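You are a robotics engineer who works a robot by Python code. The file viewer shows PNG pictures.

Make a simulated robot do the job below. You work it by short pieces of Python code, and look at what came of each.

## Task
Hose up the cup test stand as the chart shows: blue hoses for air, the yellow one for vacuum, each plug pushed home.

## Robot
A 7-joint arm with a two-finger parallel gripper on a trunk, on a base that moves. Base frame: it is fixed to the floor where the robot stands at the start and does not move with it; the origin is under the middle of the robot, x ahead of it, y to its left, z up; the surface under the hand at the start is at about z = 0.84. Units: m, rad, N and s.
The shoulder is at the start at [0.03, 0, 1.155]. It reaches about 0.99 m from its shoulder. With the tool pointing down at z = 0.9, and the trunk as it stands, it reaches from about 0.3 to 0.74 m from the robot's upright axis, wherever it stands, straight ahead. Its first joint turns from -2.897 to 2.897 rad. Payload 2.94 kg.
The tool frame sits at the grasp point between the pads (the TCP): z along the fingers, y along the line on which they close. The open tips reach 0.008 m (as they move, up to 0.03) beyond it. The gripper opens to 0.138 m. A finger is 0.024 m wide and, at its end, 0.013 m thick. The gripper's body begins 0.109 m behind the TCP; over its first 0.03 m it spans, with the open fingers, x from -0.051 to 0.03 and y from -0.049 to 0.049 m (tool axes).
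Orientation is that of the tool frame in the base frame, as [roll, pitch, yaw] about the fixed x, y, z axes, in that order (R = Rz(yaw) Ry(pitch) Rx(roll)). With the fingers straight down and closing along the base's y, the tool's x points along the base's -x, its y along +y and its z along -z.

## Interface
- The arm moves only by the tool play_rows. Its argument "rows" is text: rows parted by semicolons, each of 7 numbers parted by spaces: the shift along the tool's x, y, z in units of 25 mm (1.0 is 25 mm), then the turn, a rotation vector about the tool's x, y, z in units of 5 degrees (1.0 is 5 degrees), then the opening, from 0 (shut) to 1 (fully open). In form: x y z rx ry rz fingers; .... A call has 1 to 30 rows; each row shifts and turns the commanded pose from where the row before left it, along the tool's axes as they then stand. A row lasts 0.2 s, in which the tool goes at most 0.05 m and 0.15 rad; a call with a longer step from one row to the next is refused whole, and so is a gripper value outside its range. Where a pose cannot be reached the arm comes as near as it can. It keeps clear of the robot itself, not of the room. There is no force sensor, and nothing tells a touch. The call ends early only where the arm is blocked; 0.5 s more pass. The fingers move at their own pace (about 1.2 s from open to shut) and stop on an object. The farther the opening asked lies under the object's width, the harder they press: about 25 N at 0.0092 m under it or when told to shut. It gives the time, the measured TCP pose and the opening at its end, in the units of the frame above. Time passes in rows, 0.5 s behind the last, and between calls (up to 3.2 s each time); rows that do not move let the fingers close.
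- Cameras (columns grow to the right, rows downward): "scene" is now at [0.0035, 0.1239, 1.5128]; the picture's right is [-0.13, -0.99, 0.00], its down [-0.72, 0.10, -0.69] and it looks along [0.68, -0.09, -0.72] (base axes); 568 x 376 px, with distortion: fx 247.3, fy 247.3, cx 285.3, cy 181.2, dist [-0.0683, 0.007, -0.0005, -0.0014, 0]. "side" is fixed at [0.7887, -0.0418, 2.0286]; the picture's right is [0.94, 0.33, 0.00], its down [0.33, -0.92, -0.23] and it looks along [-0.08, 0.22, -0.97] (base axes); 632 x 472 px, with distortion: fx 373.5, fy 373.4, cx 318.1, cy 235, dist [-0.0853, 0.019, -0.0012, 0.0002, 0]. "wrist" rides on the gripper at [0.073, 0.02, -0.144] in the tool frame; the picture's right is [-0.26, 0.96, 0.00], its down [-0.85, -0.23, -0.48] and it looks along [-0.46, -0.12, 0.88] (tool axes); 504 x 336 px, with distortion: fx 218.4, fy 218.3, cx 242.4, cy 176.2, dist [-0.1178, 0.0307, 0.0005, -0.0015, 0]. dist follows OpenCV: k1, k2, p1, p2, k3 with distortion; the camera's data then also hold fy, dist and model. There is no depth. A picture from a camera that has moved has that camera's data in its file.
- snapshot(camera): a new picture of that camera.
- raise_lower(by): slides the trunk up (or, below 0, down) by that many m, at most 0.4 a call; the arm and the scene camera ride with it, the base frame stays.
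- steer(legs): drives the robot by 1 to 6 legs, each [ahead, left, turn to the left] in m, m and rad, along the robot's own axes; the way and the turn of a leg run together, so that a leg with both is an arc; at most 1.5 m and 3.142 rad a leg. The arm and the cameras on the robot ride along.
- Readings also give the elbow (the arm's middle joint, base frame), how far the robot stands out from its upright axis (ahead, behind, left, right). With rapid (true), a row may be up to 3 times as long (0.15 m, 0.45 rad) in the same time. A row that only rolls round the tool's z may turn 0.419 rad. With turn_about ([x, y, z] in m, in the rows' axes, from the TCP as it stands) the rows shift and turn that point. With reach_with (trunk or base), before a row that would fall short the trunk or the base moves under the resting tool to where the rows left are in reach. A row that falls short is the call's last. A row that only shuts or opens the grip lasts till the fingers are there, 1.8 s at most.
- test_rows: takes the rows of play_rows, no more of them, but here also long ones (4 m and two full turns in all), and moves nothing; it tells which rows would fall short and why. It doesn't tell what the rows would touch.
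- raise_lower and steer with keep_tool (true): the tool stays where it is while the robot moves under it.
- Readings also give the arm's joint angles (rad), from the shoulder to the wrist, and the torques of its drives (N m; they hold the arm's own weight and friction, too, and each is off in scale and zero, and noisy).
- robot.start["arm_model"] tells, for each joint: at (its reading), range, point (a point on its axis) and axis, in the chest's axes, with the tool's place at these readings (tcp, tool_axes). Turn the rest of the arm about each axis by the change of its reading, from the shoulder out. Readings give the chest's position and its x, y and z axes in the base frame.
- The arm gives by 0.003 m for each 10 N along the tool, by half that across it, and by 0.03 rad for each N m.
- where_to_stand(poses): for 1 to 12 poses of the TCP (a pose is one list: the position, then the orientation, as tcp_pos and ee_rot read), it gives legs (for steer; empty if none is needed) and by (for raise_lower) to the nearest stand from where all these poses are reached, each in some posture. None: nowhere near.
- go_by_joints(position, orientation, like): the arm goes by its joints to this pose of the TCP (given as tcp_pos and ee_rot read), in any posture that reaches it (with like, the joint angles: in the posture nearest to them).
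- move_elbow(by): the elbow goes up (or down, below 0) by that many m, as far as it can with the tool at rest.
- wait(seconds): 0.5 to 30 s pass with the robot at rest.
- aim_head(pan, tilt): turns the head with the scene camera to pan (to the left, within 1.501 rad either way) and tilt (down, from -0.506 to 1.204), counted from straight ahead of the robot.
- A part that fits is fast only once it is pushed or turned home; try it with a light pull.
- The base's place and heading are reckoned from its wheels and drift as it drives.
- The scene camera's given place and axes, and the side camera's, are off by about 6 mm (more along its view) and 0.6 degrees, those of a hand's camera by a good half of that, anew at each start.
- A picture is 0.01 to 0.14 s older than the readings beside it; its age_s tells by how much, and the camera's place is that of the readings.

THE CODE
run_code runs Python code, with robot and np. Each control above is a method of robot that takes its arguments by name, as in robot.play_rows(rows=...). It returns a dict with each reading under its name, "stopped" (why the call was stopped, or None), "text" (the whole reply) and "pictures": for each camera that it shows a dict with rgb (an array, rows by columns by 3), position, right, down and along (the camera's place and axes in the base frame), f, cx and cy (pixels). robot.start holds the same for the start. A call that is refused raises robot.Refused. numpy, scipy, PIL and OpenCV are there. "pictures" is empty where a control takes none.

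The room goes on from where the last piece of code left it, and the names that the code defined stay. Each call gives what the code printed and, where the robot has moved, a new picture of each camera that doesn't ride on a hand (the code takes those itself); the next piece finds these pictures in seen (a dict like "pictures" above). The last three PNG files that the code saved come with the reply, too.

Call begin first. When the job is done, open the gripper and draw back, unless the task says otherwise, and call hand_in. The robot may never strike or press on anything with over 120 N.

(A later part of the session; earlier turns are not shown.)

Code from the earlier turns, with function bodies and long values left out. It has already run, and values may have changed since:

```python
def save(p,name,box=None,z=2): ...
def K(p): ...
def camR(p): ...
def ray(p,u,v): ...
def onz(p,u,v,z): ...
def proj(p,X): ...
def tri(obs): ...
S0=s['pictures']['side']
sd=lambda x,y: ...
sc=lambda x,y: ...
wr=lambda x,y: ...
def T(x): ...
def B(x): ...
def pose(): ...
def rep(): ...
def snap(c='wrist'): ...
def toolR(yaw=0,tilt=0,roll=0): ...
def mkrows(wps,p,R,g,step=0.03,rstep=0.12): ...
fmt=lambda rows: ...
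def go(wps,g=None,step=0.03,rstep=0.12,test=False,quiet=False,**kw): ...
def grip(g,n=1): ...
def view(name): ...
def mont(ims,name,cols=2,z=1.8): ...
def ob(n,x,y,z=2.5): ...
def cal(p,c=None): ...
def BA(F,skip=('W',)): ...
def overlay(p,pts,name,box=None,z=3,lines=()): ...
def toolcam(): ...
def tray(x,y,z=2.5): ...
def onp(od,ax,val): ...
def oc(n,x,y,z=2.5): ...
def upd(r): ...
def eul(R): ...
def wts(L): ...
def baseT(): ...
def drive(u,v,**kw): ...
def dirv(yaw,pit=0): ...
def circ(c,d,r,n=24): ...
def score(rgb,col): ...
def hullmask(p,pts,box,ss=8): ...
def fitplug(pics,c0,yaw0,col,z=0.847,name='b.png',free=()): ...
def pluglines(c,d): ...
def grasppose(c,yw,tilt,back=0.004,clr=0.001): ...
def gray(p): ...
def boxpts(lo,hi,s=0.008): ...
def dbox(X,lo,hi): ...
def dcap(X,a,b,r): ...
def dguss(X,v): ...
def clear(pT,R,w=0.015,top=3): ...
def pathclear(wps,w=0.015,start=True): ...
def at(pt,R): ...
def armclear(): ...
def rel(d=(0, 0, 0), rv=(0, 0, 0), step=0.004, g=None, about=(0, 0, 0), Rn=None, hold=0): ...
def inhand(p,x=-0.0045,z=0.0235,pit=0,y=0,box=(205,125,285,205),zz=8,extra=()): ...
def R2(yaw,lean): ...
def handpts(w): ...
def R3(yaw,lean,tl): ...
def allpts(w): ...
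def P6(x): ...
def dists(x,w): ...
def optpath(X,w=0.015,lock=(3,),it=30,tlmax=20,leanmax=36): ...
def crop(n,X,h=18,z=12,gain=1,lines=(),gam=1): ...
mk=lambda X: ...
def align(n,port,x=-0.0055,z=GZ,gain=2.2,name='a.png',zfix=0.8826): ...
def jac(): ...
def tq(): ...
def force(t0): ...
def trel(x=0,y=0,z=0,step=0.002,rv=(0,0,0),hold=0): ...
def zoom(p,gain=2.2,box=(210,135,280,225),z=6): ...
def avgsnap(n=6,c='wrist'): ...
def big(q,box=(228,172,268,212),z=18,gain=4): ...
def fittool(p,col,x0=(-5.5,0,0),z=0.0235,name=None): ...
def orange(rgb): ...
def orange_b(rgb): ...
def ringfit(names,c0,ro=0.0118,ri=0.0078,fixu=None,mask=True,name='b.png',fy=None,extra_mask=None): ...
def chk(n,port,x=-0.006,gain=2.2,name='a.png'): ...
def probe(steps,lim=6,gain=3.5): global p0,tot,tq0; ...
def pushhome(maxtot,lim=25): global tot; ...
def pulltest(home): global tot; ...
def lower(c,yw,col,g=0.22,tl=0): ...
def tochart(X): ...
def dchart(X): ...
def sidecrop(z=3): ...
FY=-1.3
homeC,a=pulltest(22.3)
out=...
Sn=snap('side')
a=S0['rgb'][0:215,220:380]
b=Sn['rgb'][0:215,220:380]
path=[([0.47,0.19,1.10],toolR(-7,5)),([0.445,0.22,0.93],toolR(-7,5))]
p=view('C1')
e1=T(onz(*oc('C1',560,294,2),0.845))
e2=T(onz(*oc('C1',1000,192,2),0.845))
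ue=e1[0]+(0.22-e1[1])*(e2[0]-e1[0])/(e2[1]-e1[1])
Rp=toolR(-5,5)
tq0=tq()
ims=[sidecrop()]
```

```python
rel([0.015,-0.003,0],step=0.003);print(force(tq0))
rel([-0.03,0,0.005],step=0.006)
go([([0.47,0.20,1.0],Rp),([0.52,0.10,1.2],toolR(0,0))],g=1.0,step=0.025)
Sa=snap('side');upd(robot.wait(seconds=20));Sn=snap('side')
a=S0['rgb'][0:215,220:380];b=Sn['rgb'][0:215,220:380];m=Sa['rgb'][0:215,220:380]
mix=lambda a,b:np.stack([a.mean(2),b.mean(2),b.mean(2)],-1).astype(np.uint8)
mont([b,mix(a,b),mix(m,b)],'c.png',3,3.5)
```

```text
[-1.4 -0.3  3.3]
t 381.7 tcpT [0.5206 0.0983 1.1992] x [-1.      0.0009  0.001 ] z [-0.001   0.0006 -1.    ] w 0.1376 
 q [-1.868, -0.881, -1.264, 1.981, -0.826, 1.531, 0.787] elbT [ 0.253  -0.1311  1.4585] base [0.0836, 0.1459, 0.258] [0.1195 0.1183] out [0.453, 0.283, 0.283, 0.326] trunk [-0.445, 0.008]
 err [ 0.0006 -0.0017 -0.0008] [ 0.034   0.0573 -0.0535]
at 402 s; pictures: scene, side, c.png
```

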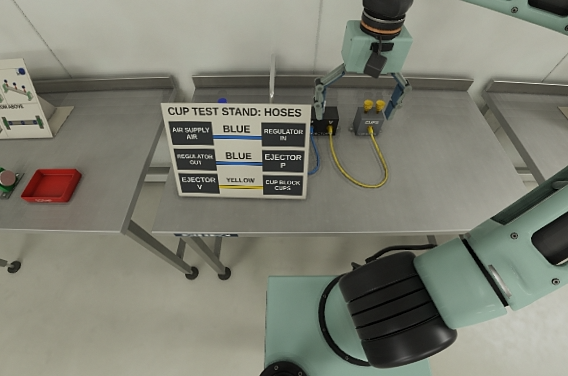

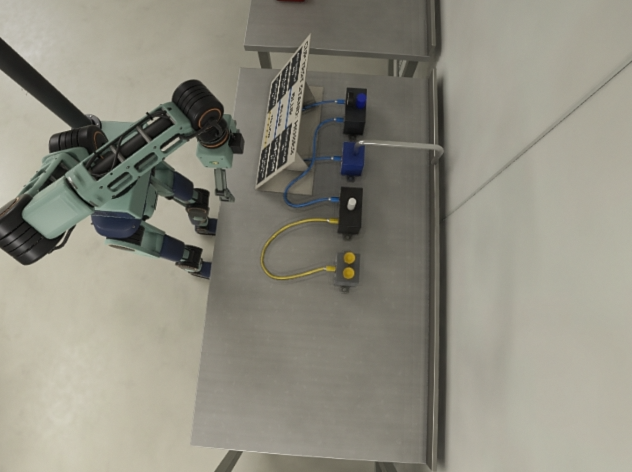

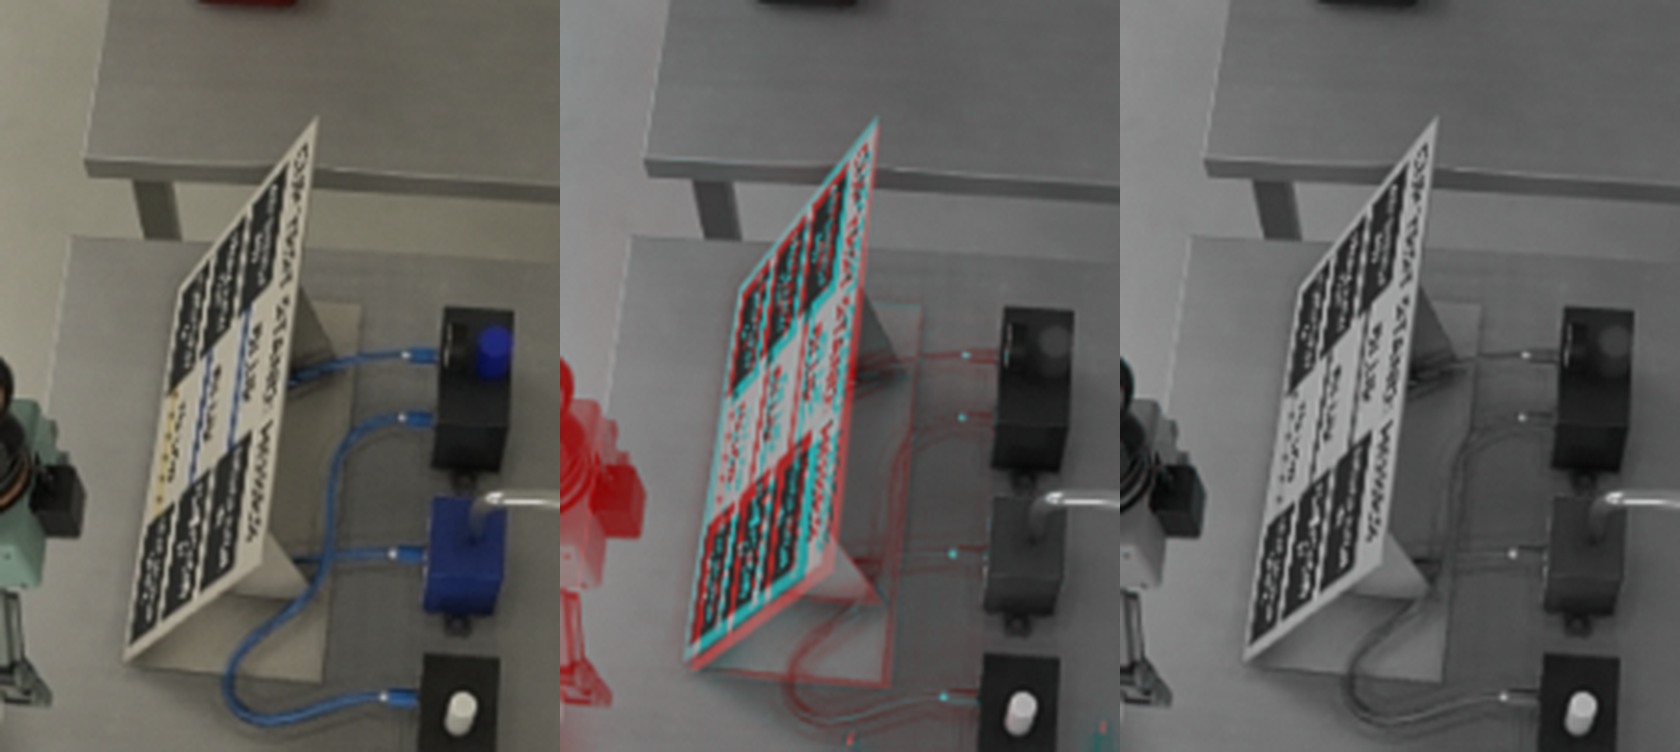

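```python
go(([0.60,0.10,1.22],toolR(0,0)),quiet=True)
drive(0.19,0.2)
path=[([0.80,0.40,1.10],toolR(0,0)),([0.79,0.20,1.10],toolR(0,0)),([0.78,0.0,1.05],toolR(0,0))]
pathclear([([0.79,0.38,1.2],toolR(0,0))]+path,0.138);go([([0.79,0.38,1.2],toolR(0,0))]+path,test=True)
```

```text
t 404.4 tcpT [0.6719 0.1804 1.2201] x [-1.      0.0009  0.001 ] z [-0.001   0.0006 -1.    ] w 0.1376 
 q [-2.108, -0.887, -1.433, 1.682, -0.873, 1.606, 0.695] elbT [ 0.3866 -0.0247  1.4576] base [0.1285, 0.2439, 0.253] [0.189  0.2007] out [0.533, 0.283, 0.283, 0.296] trunk [-0.446, 0.008]
[0.79 0.38 1.2 ] [(0.1054, 'fing', 'chart'), (0.1434, 'fing', 'gR'), (0.1706, 'fing', 'pipe'), (0.2012, 'body', 'gR')]
[0.8 0.4 1.1] [(0.0749, 'fing', 'pipe'), (0.1163, 'fing', 'gauge'), (0.1207, 'fing', 'chart'), (0.1413, 'cam', 'chart')]
[0.79 0.2  1.1 ] [(0.0709, 'fing', 'pipe'), (0.1163, 'fing', 'gauge'), (0.1173, 'fing', 'sil'), (0.1207, 'fing', 'chart')]
[0.78 0.   1.05] [(0.0653, 'fing', 'cups'), (0.0738, 'fing', 'pipe'), (0.0763, 'fing', 'sil'), (0.1143, 'fing', 'cupb')]
would fall short: row 1, 2 (row 1: joint 1 at its end (1 is at the shoulder); short by 0.007 m and 0.0 rad; another posture of the arm reaches the last pose; with reach_with the robot looks for a place from which the rows are in reach)
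at 404 s; pictures: scene, side
```

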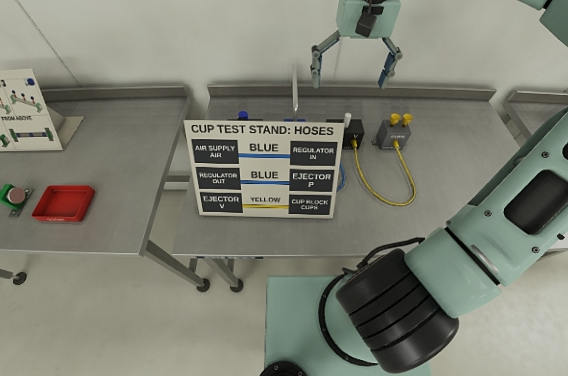

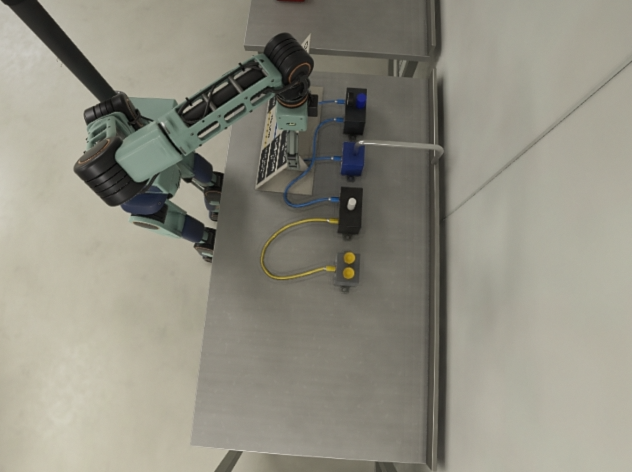

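```python
path=[([0.78,0.22,1.19],toolR(0,0)),([0.80,0.30,1.09],toolR(0,0)),([0.80,0.15,1.08],toolR(0,0)),([0.79,0.02,1.04],toolR(0,0))]
p_,R_=pose();txt=robot.test_rows(rows=fmt(mkrows([(B(a),b) for a,b in path],p_,R_,1.0,1,0.5)))['text'];print(txt)
pathclear(path,0.138)
if 'every row' in txt:
    go(path[:2],step=0.025);print(armclear());f1=avgsnap(4)
    go(path[2:],step=0.025);f2=avgsnap(4)
    save(f1,'a.png',(100,40,480,230),4);save(f2,'b.png',(60,30,440,220),4)
```

```text
every row is in reach
[0.78 0.22 1.19] [(0.1054, 'fing', 'chart'), (0.1434, 'fing', 'gR'), (0.1626, 'fing', 'pipe'), (0.2012, 'body', 'gR')]
[0.8  0.3  1.09] [(0.0832, 'fing', 'pipe'), (0.1262, 'fing', 'gauge'), (0.13, 'fing', 'chart'), (0.1376, 'cam', 'chart')]
[0.8  0.15 1.08] [(0.0549, 'fing', 'pipe'), (0.0971, 'fing', 'sil'), (0.1262, 'fing', 'gauge'), (0.1304, 'fing', 'chart')]
[0.79 0.02 1.04] [(0.0536, 'fing', 'cups'), (0.0594, 'fing', 'sil'), (0.0755, 'fing', 'pipe'), (0.1043, 'fing', 'cupb')]
t 407.1 tcpT [0.7993 0.3005 1.0896] x [-1.      0.0009  0.003 ] z [-0.003   0.0006 -1.    ] w 0.1376 
 q [-2.683, -1.124, -1.794, 1.314, -1.077, 1.489, 0.768] elbT [0.5276 0.0798 1.3778] base [0.1287, 0.2443, 0.253] [0.1893 0.201 ] out [0.659, 0.283, 0.283, 0.283] trunk [-0.446, 0.008]
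 err [-0.0007  0.0005 -0.0004] [ 0.034   0.1719 -0.0535]
0.212
t 410.2 tcpT [0.7892 0.0189 1.0396] x [-1.      0.0009  0.001 ] z [-0.001   0.0026 -1.    ] w 0.1376 
 q [-2.224, -1.206, -1.827, 1.311, -1.145, 1.433, 0.298] elbT [ 0.4456 -0.0544  1.3438] base [0.1286, 0.2443, 0.253] [0.1892 0.201 ] out [0.655, 0.283, 0.283, 0.323] trunk [-0.446, 0.008]
 err [-0.0008 -0.0011 -0.0004] [ 0.1486  0.0572 -0.0536]
at 410 s; pictures: scene, side, a.png, b.png
```

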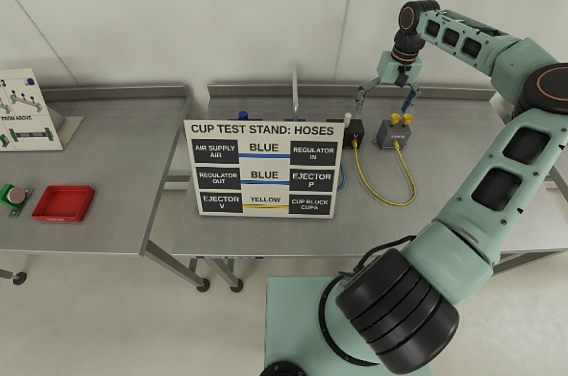

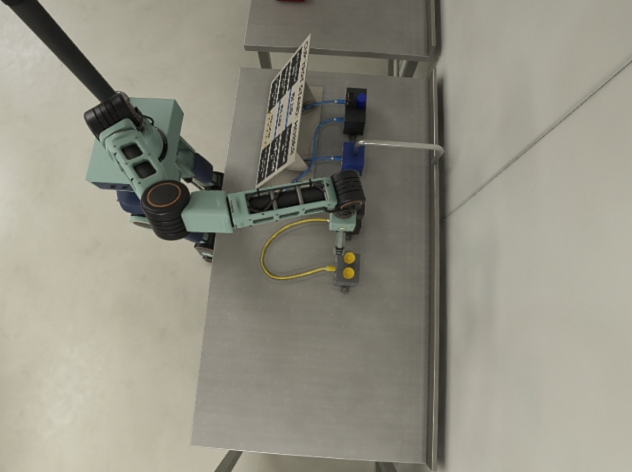

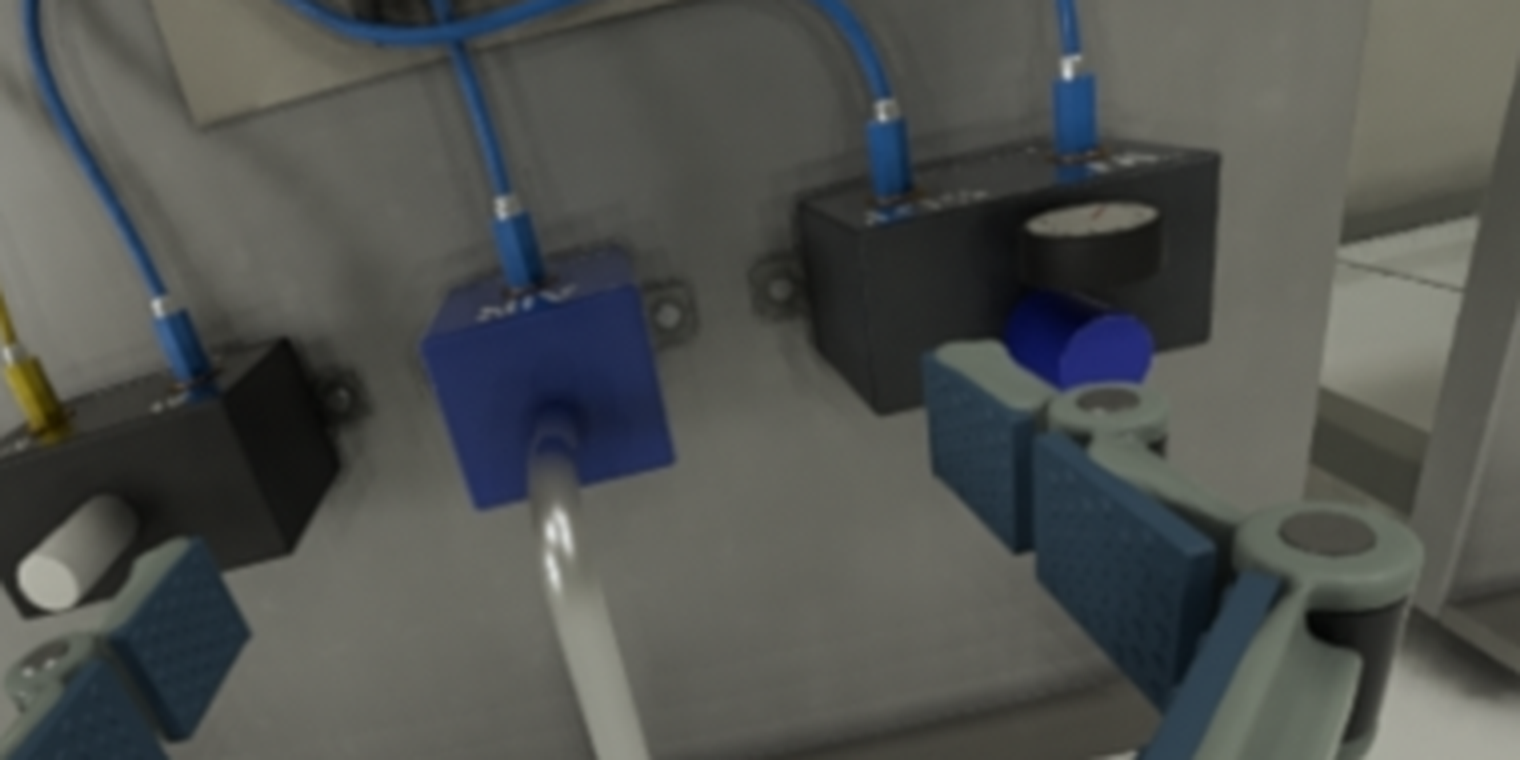

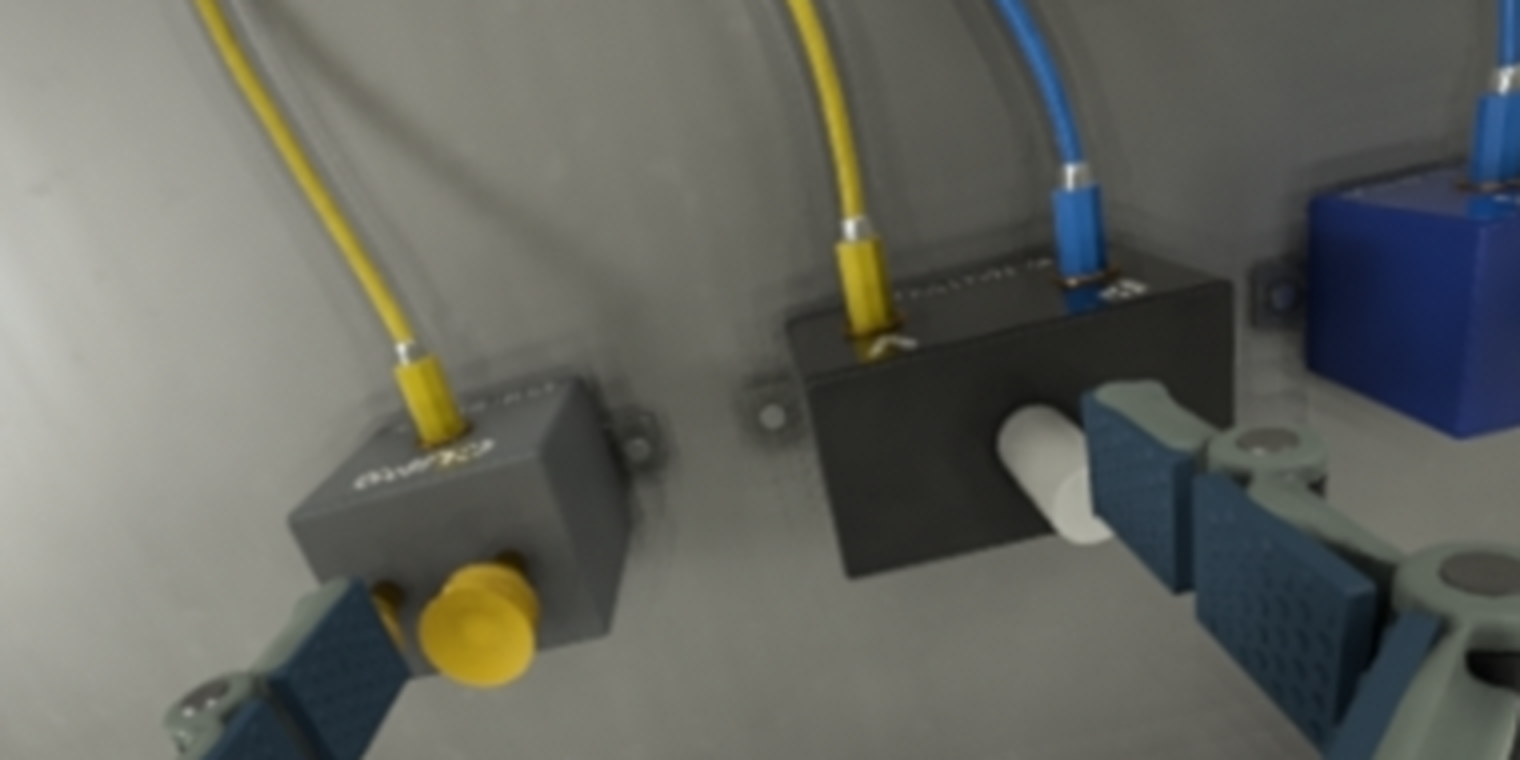

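```python
import inspect
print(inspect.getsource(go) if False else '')
try:
    rep()
except Exception as e:
    print('rep', e)
try:
    print(go([([0.78,0.0,1.16],toolR(0,0)),([0.76,0.0,1.2],toolR(0,0)),([0.58,0.02,1.24],toolR(0,0))],g=1.0,test=True))
except Exception as e:
    print('err', e)
```

```text
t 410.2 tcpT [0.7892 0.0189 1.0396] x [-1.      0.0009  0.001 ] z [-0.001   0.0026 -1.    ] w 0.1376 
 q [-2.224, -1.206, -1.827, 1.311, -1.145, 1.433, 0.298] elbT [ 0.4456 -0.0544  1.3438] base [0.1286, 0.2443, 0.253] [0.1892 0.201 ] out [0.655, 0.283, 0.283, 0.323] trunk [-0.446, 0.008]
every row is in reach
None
at 410 s; pictures: scene, side
```

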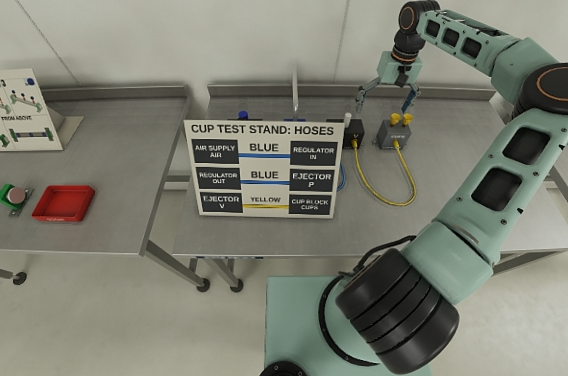

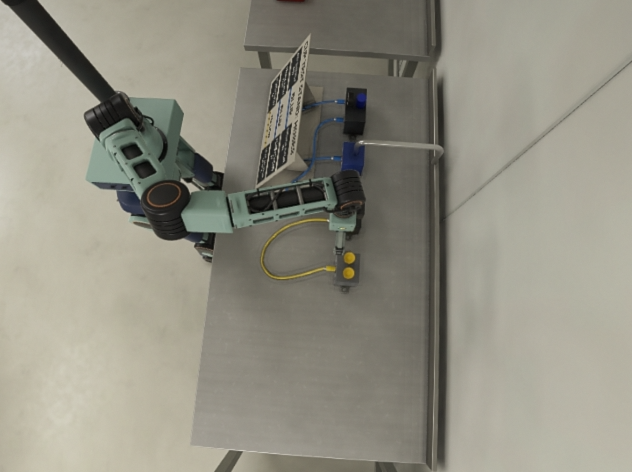

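```python
go([([0.78,0.0,1.16],toolR(0,0)),([0.76,0.0,1.2],toolR(0,0)),([0.58,0.0,1.24],toolR(0,0))],g=1.0)
rep()
r=robot.snapshot(camera='wrist')
from PIL import Image
im=Image.fromarray(r['pictures']['wrist']['rgb']); im.resize((im.width*2,im.height*2),Image.LANCZOS).save('final_wrist.png')
r=robot.snapshot(camera='side')
im=Image.fromarray(r['pictures']['side']['rgb']).crop((220,50,420,310)); im.resize((im.width*4,im.height*4),Image.LANCZOS).save('final_side.png')
```

```text
t 414.1 tcpT [ 0.5779 -0.0005  1.2389] x [-1.      0.0019 -0.002 ] z [ 0.002  -0.0076 -1.    ] w 0.1376 
 q [-1.531, -0.869, -1.299, 1.784, -0.834, 1.635, 0.283] elbT [ 0.2358 -0.0715  1.4629] base [0.1286, 0.2443, 0.253] [0.1892 0.201 ] out [0.443, 0.283, 0.283, 0.343] trunk [-0.446, 0.008]
 err [-0.0021 -0.0005 -0.0011] [-0.4351 -0.1142 -0.1112]
t 414.1 tcpT [ 0.5779 -0.0005  1.2389] x [-1.      0.0019 -0.002 ] z [ 0.002  -0.0076 -1.    ] w 0.1376 
 q [-1.531, -0.869, -1.299, 1.784, -0.834, 1.635, 0.283] elbT [ 0.2358 -0.0715  1.4629] base [0.1286, 0.2443, 0.253] [0.1892 0.201 ] out [0.443, 0.283, 0.283, 0.343] trunk [-0.446, 0.008]
at 414 s; pictures: scene, side, final_wrist.png, final_side.png
```

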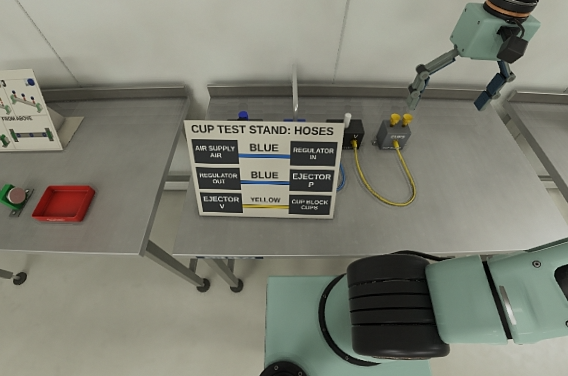

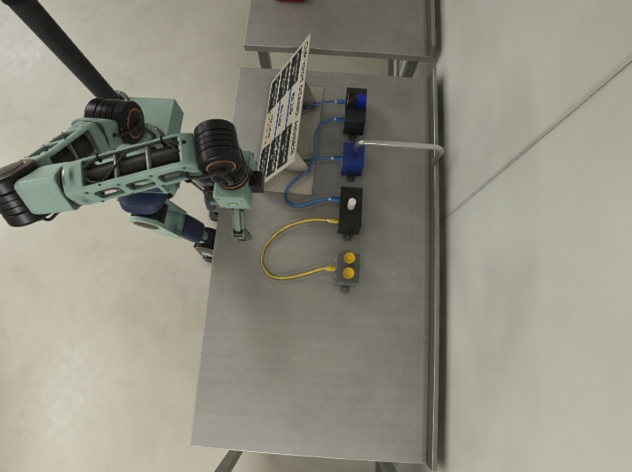

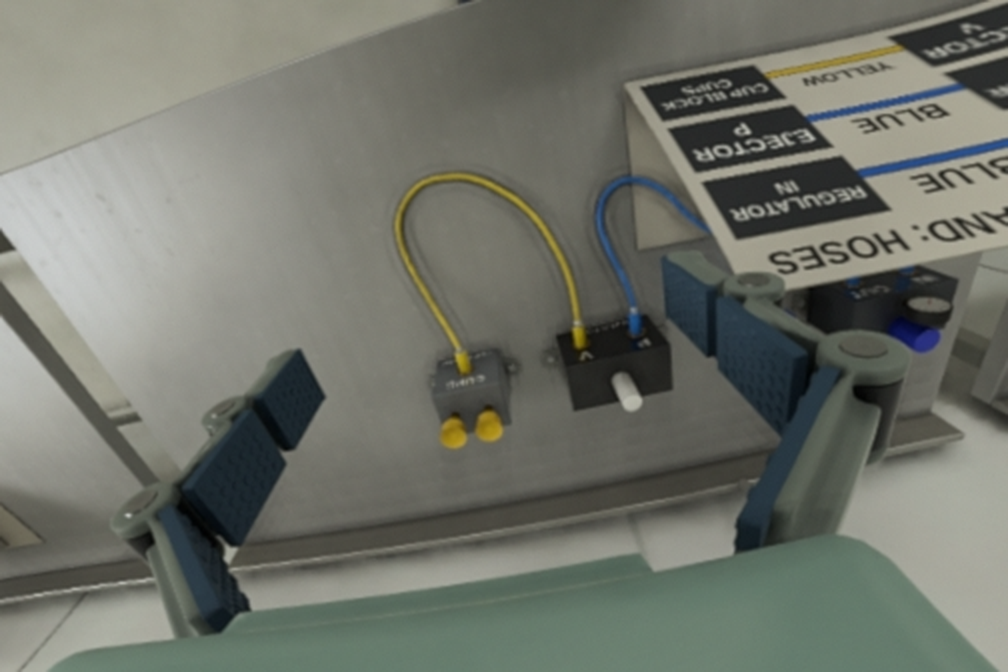

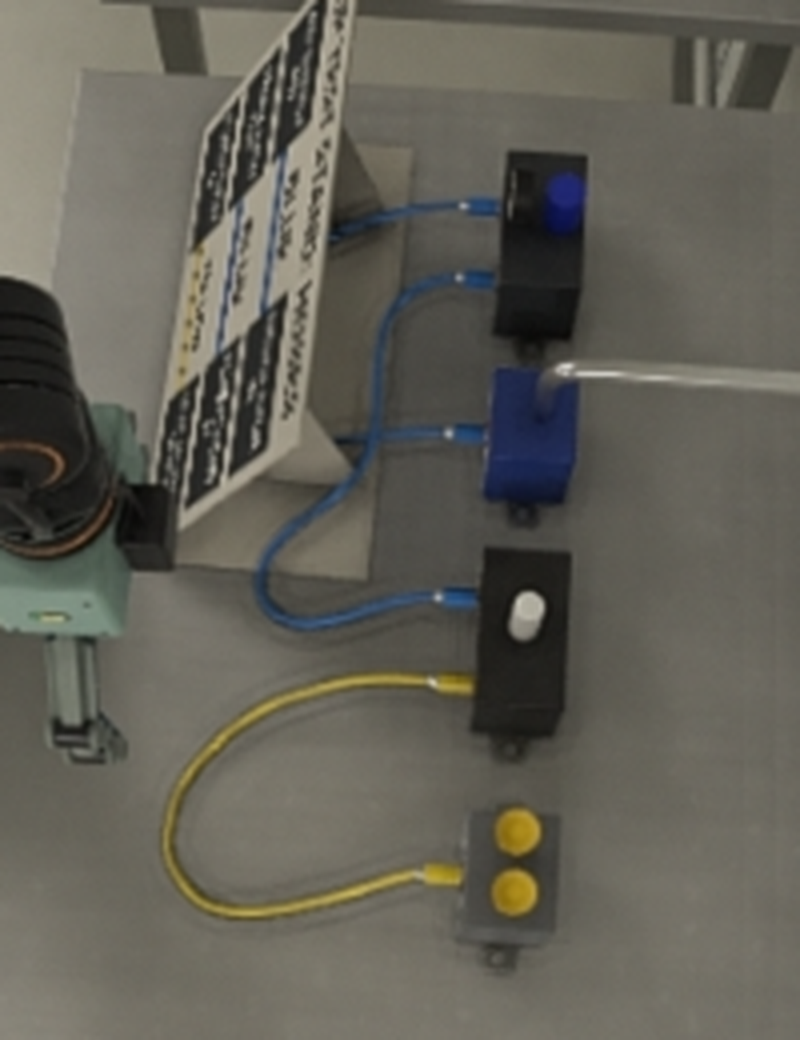

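Request:
hand_in()

```text
Handed in.
```

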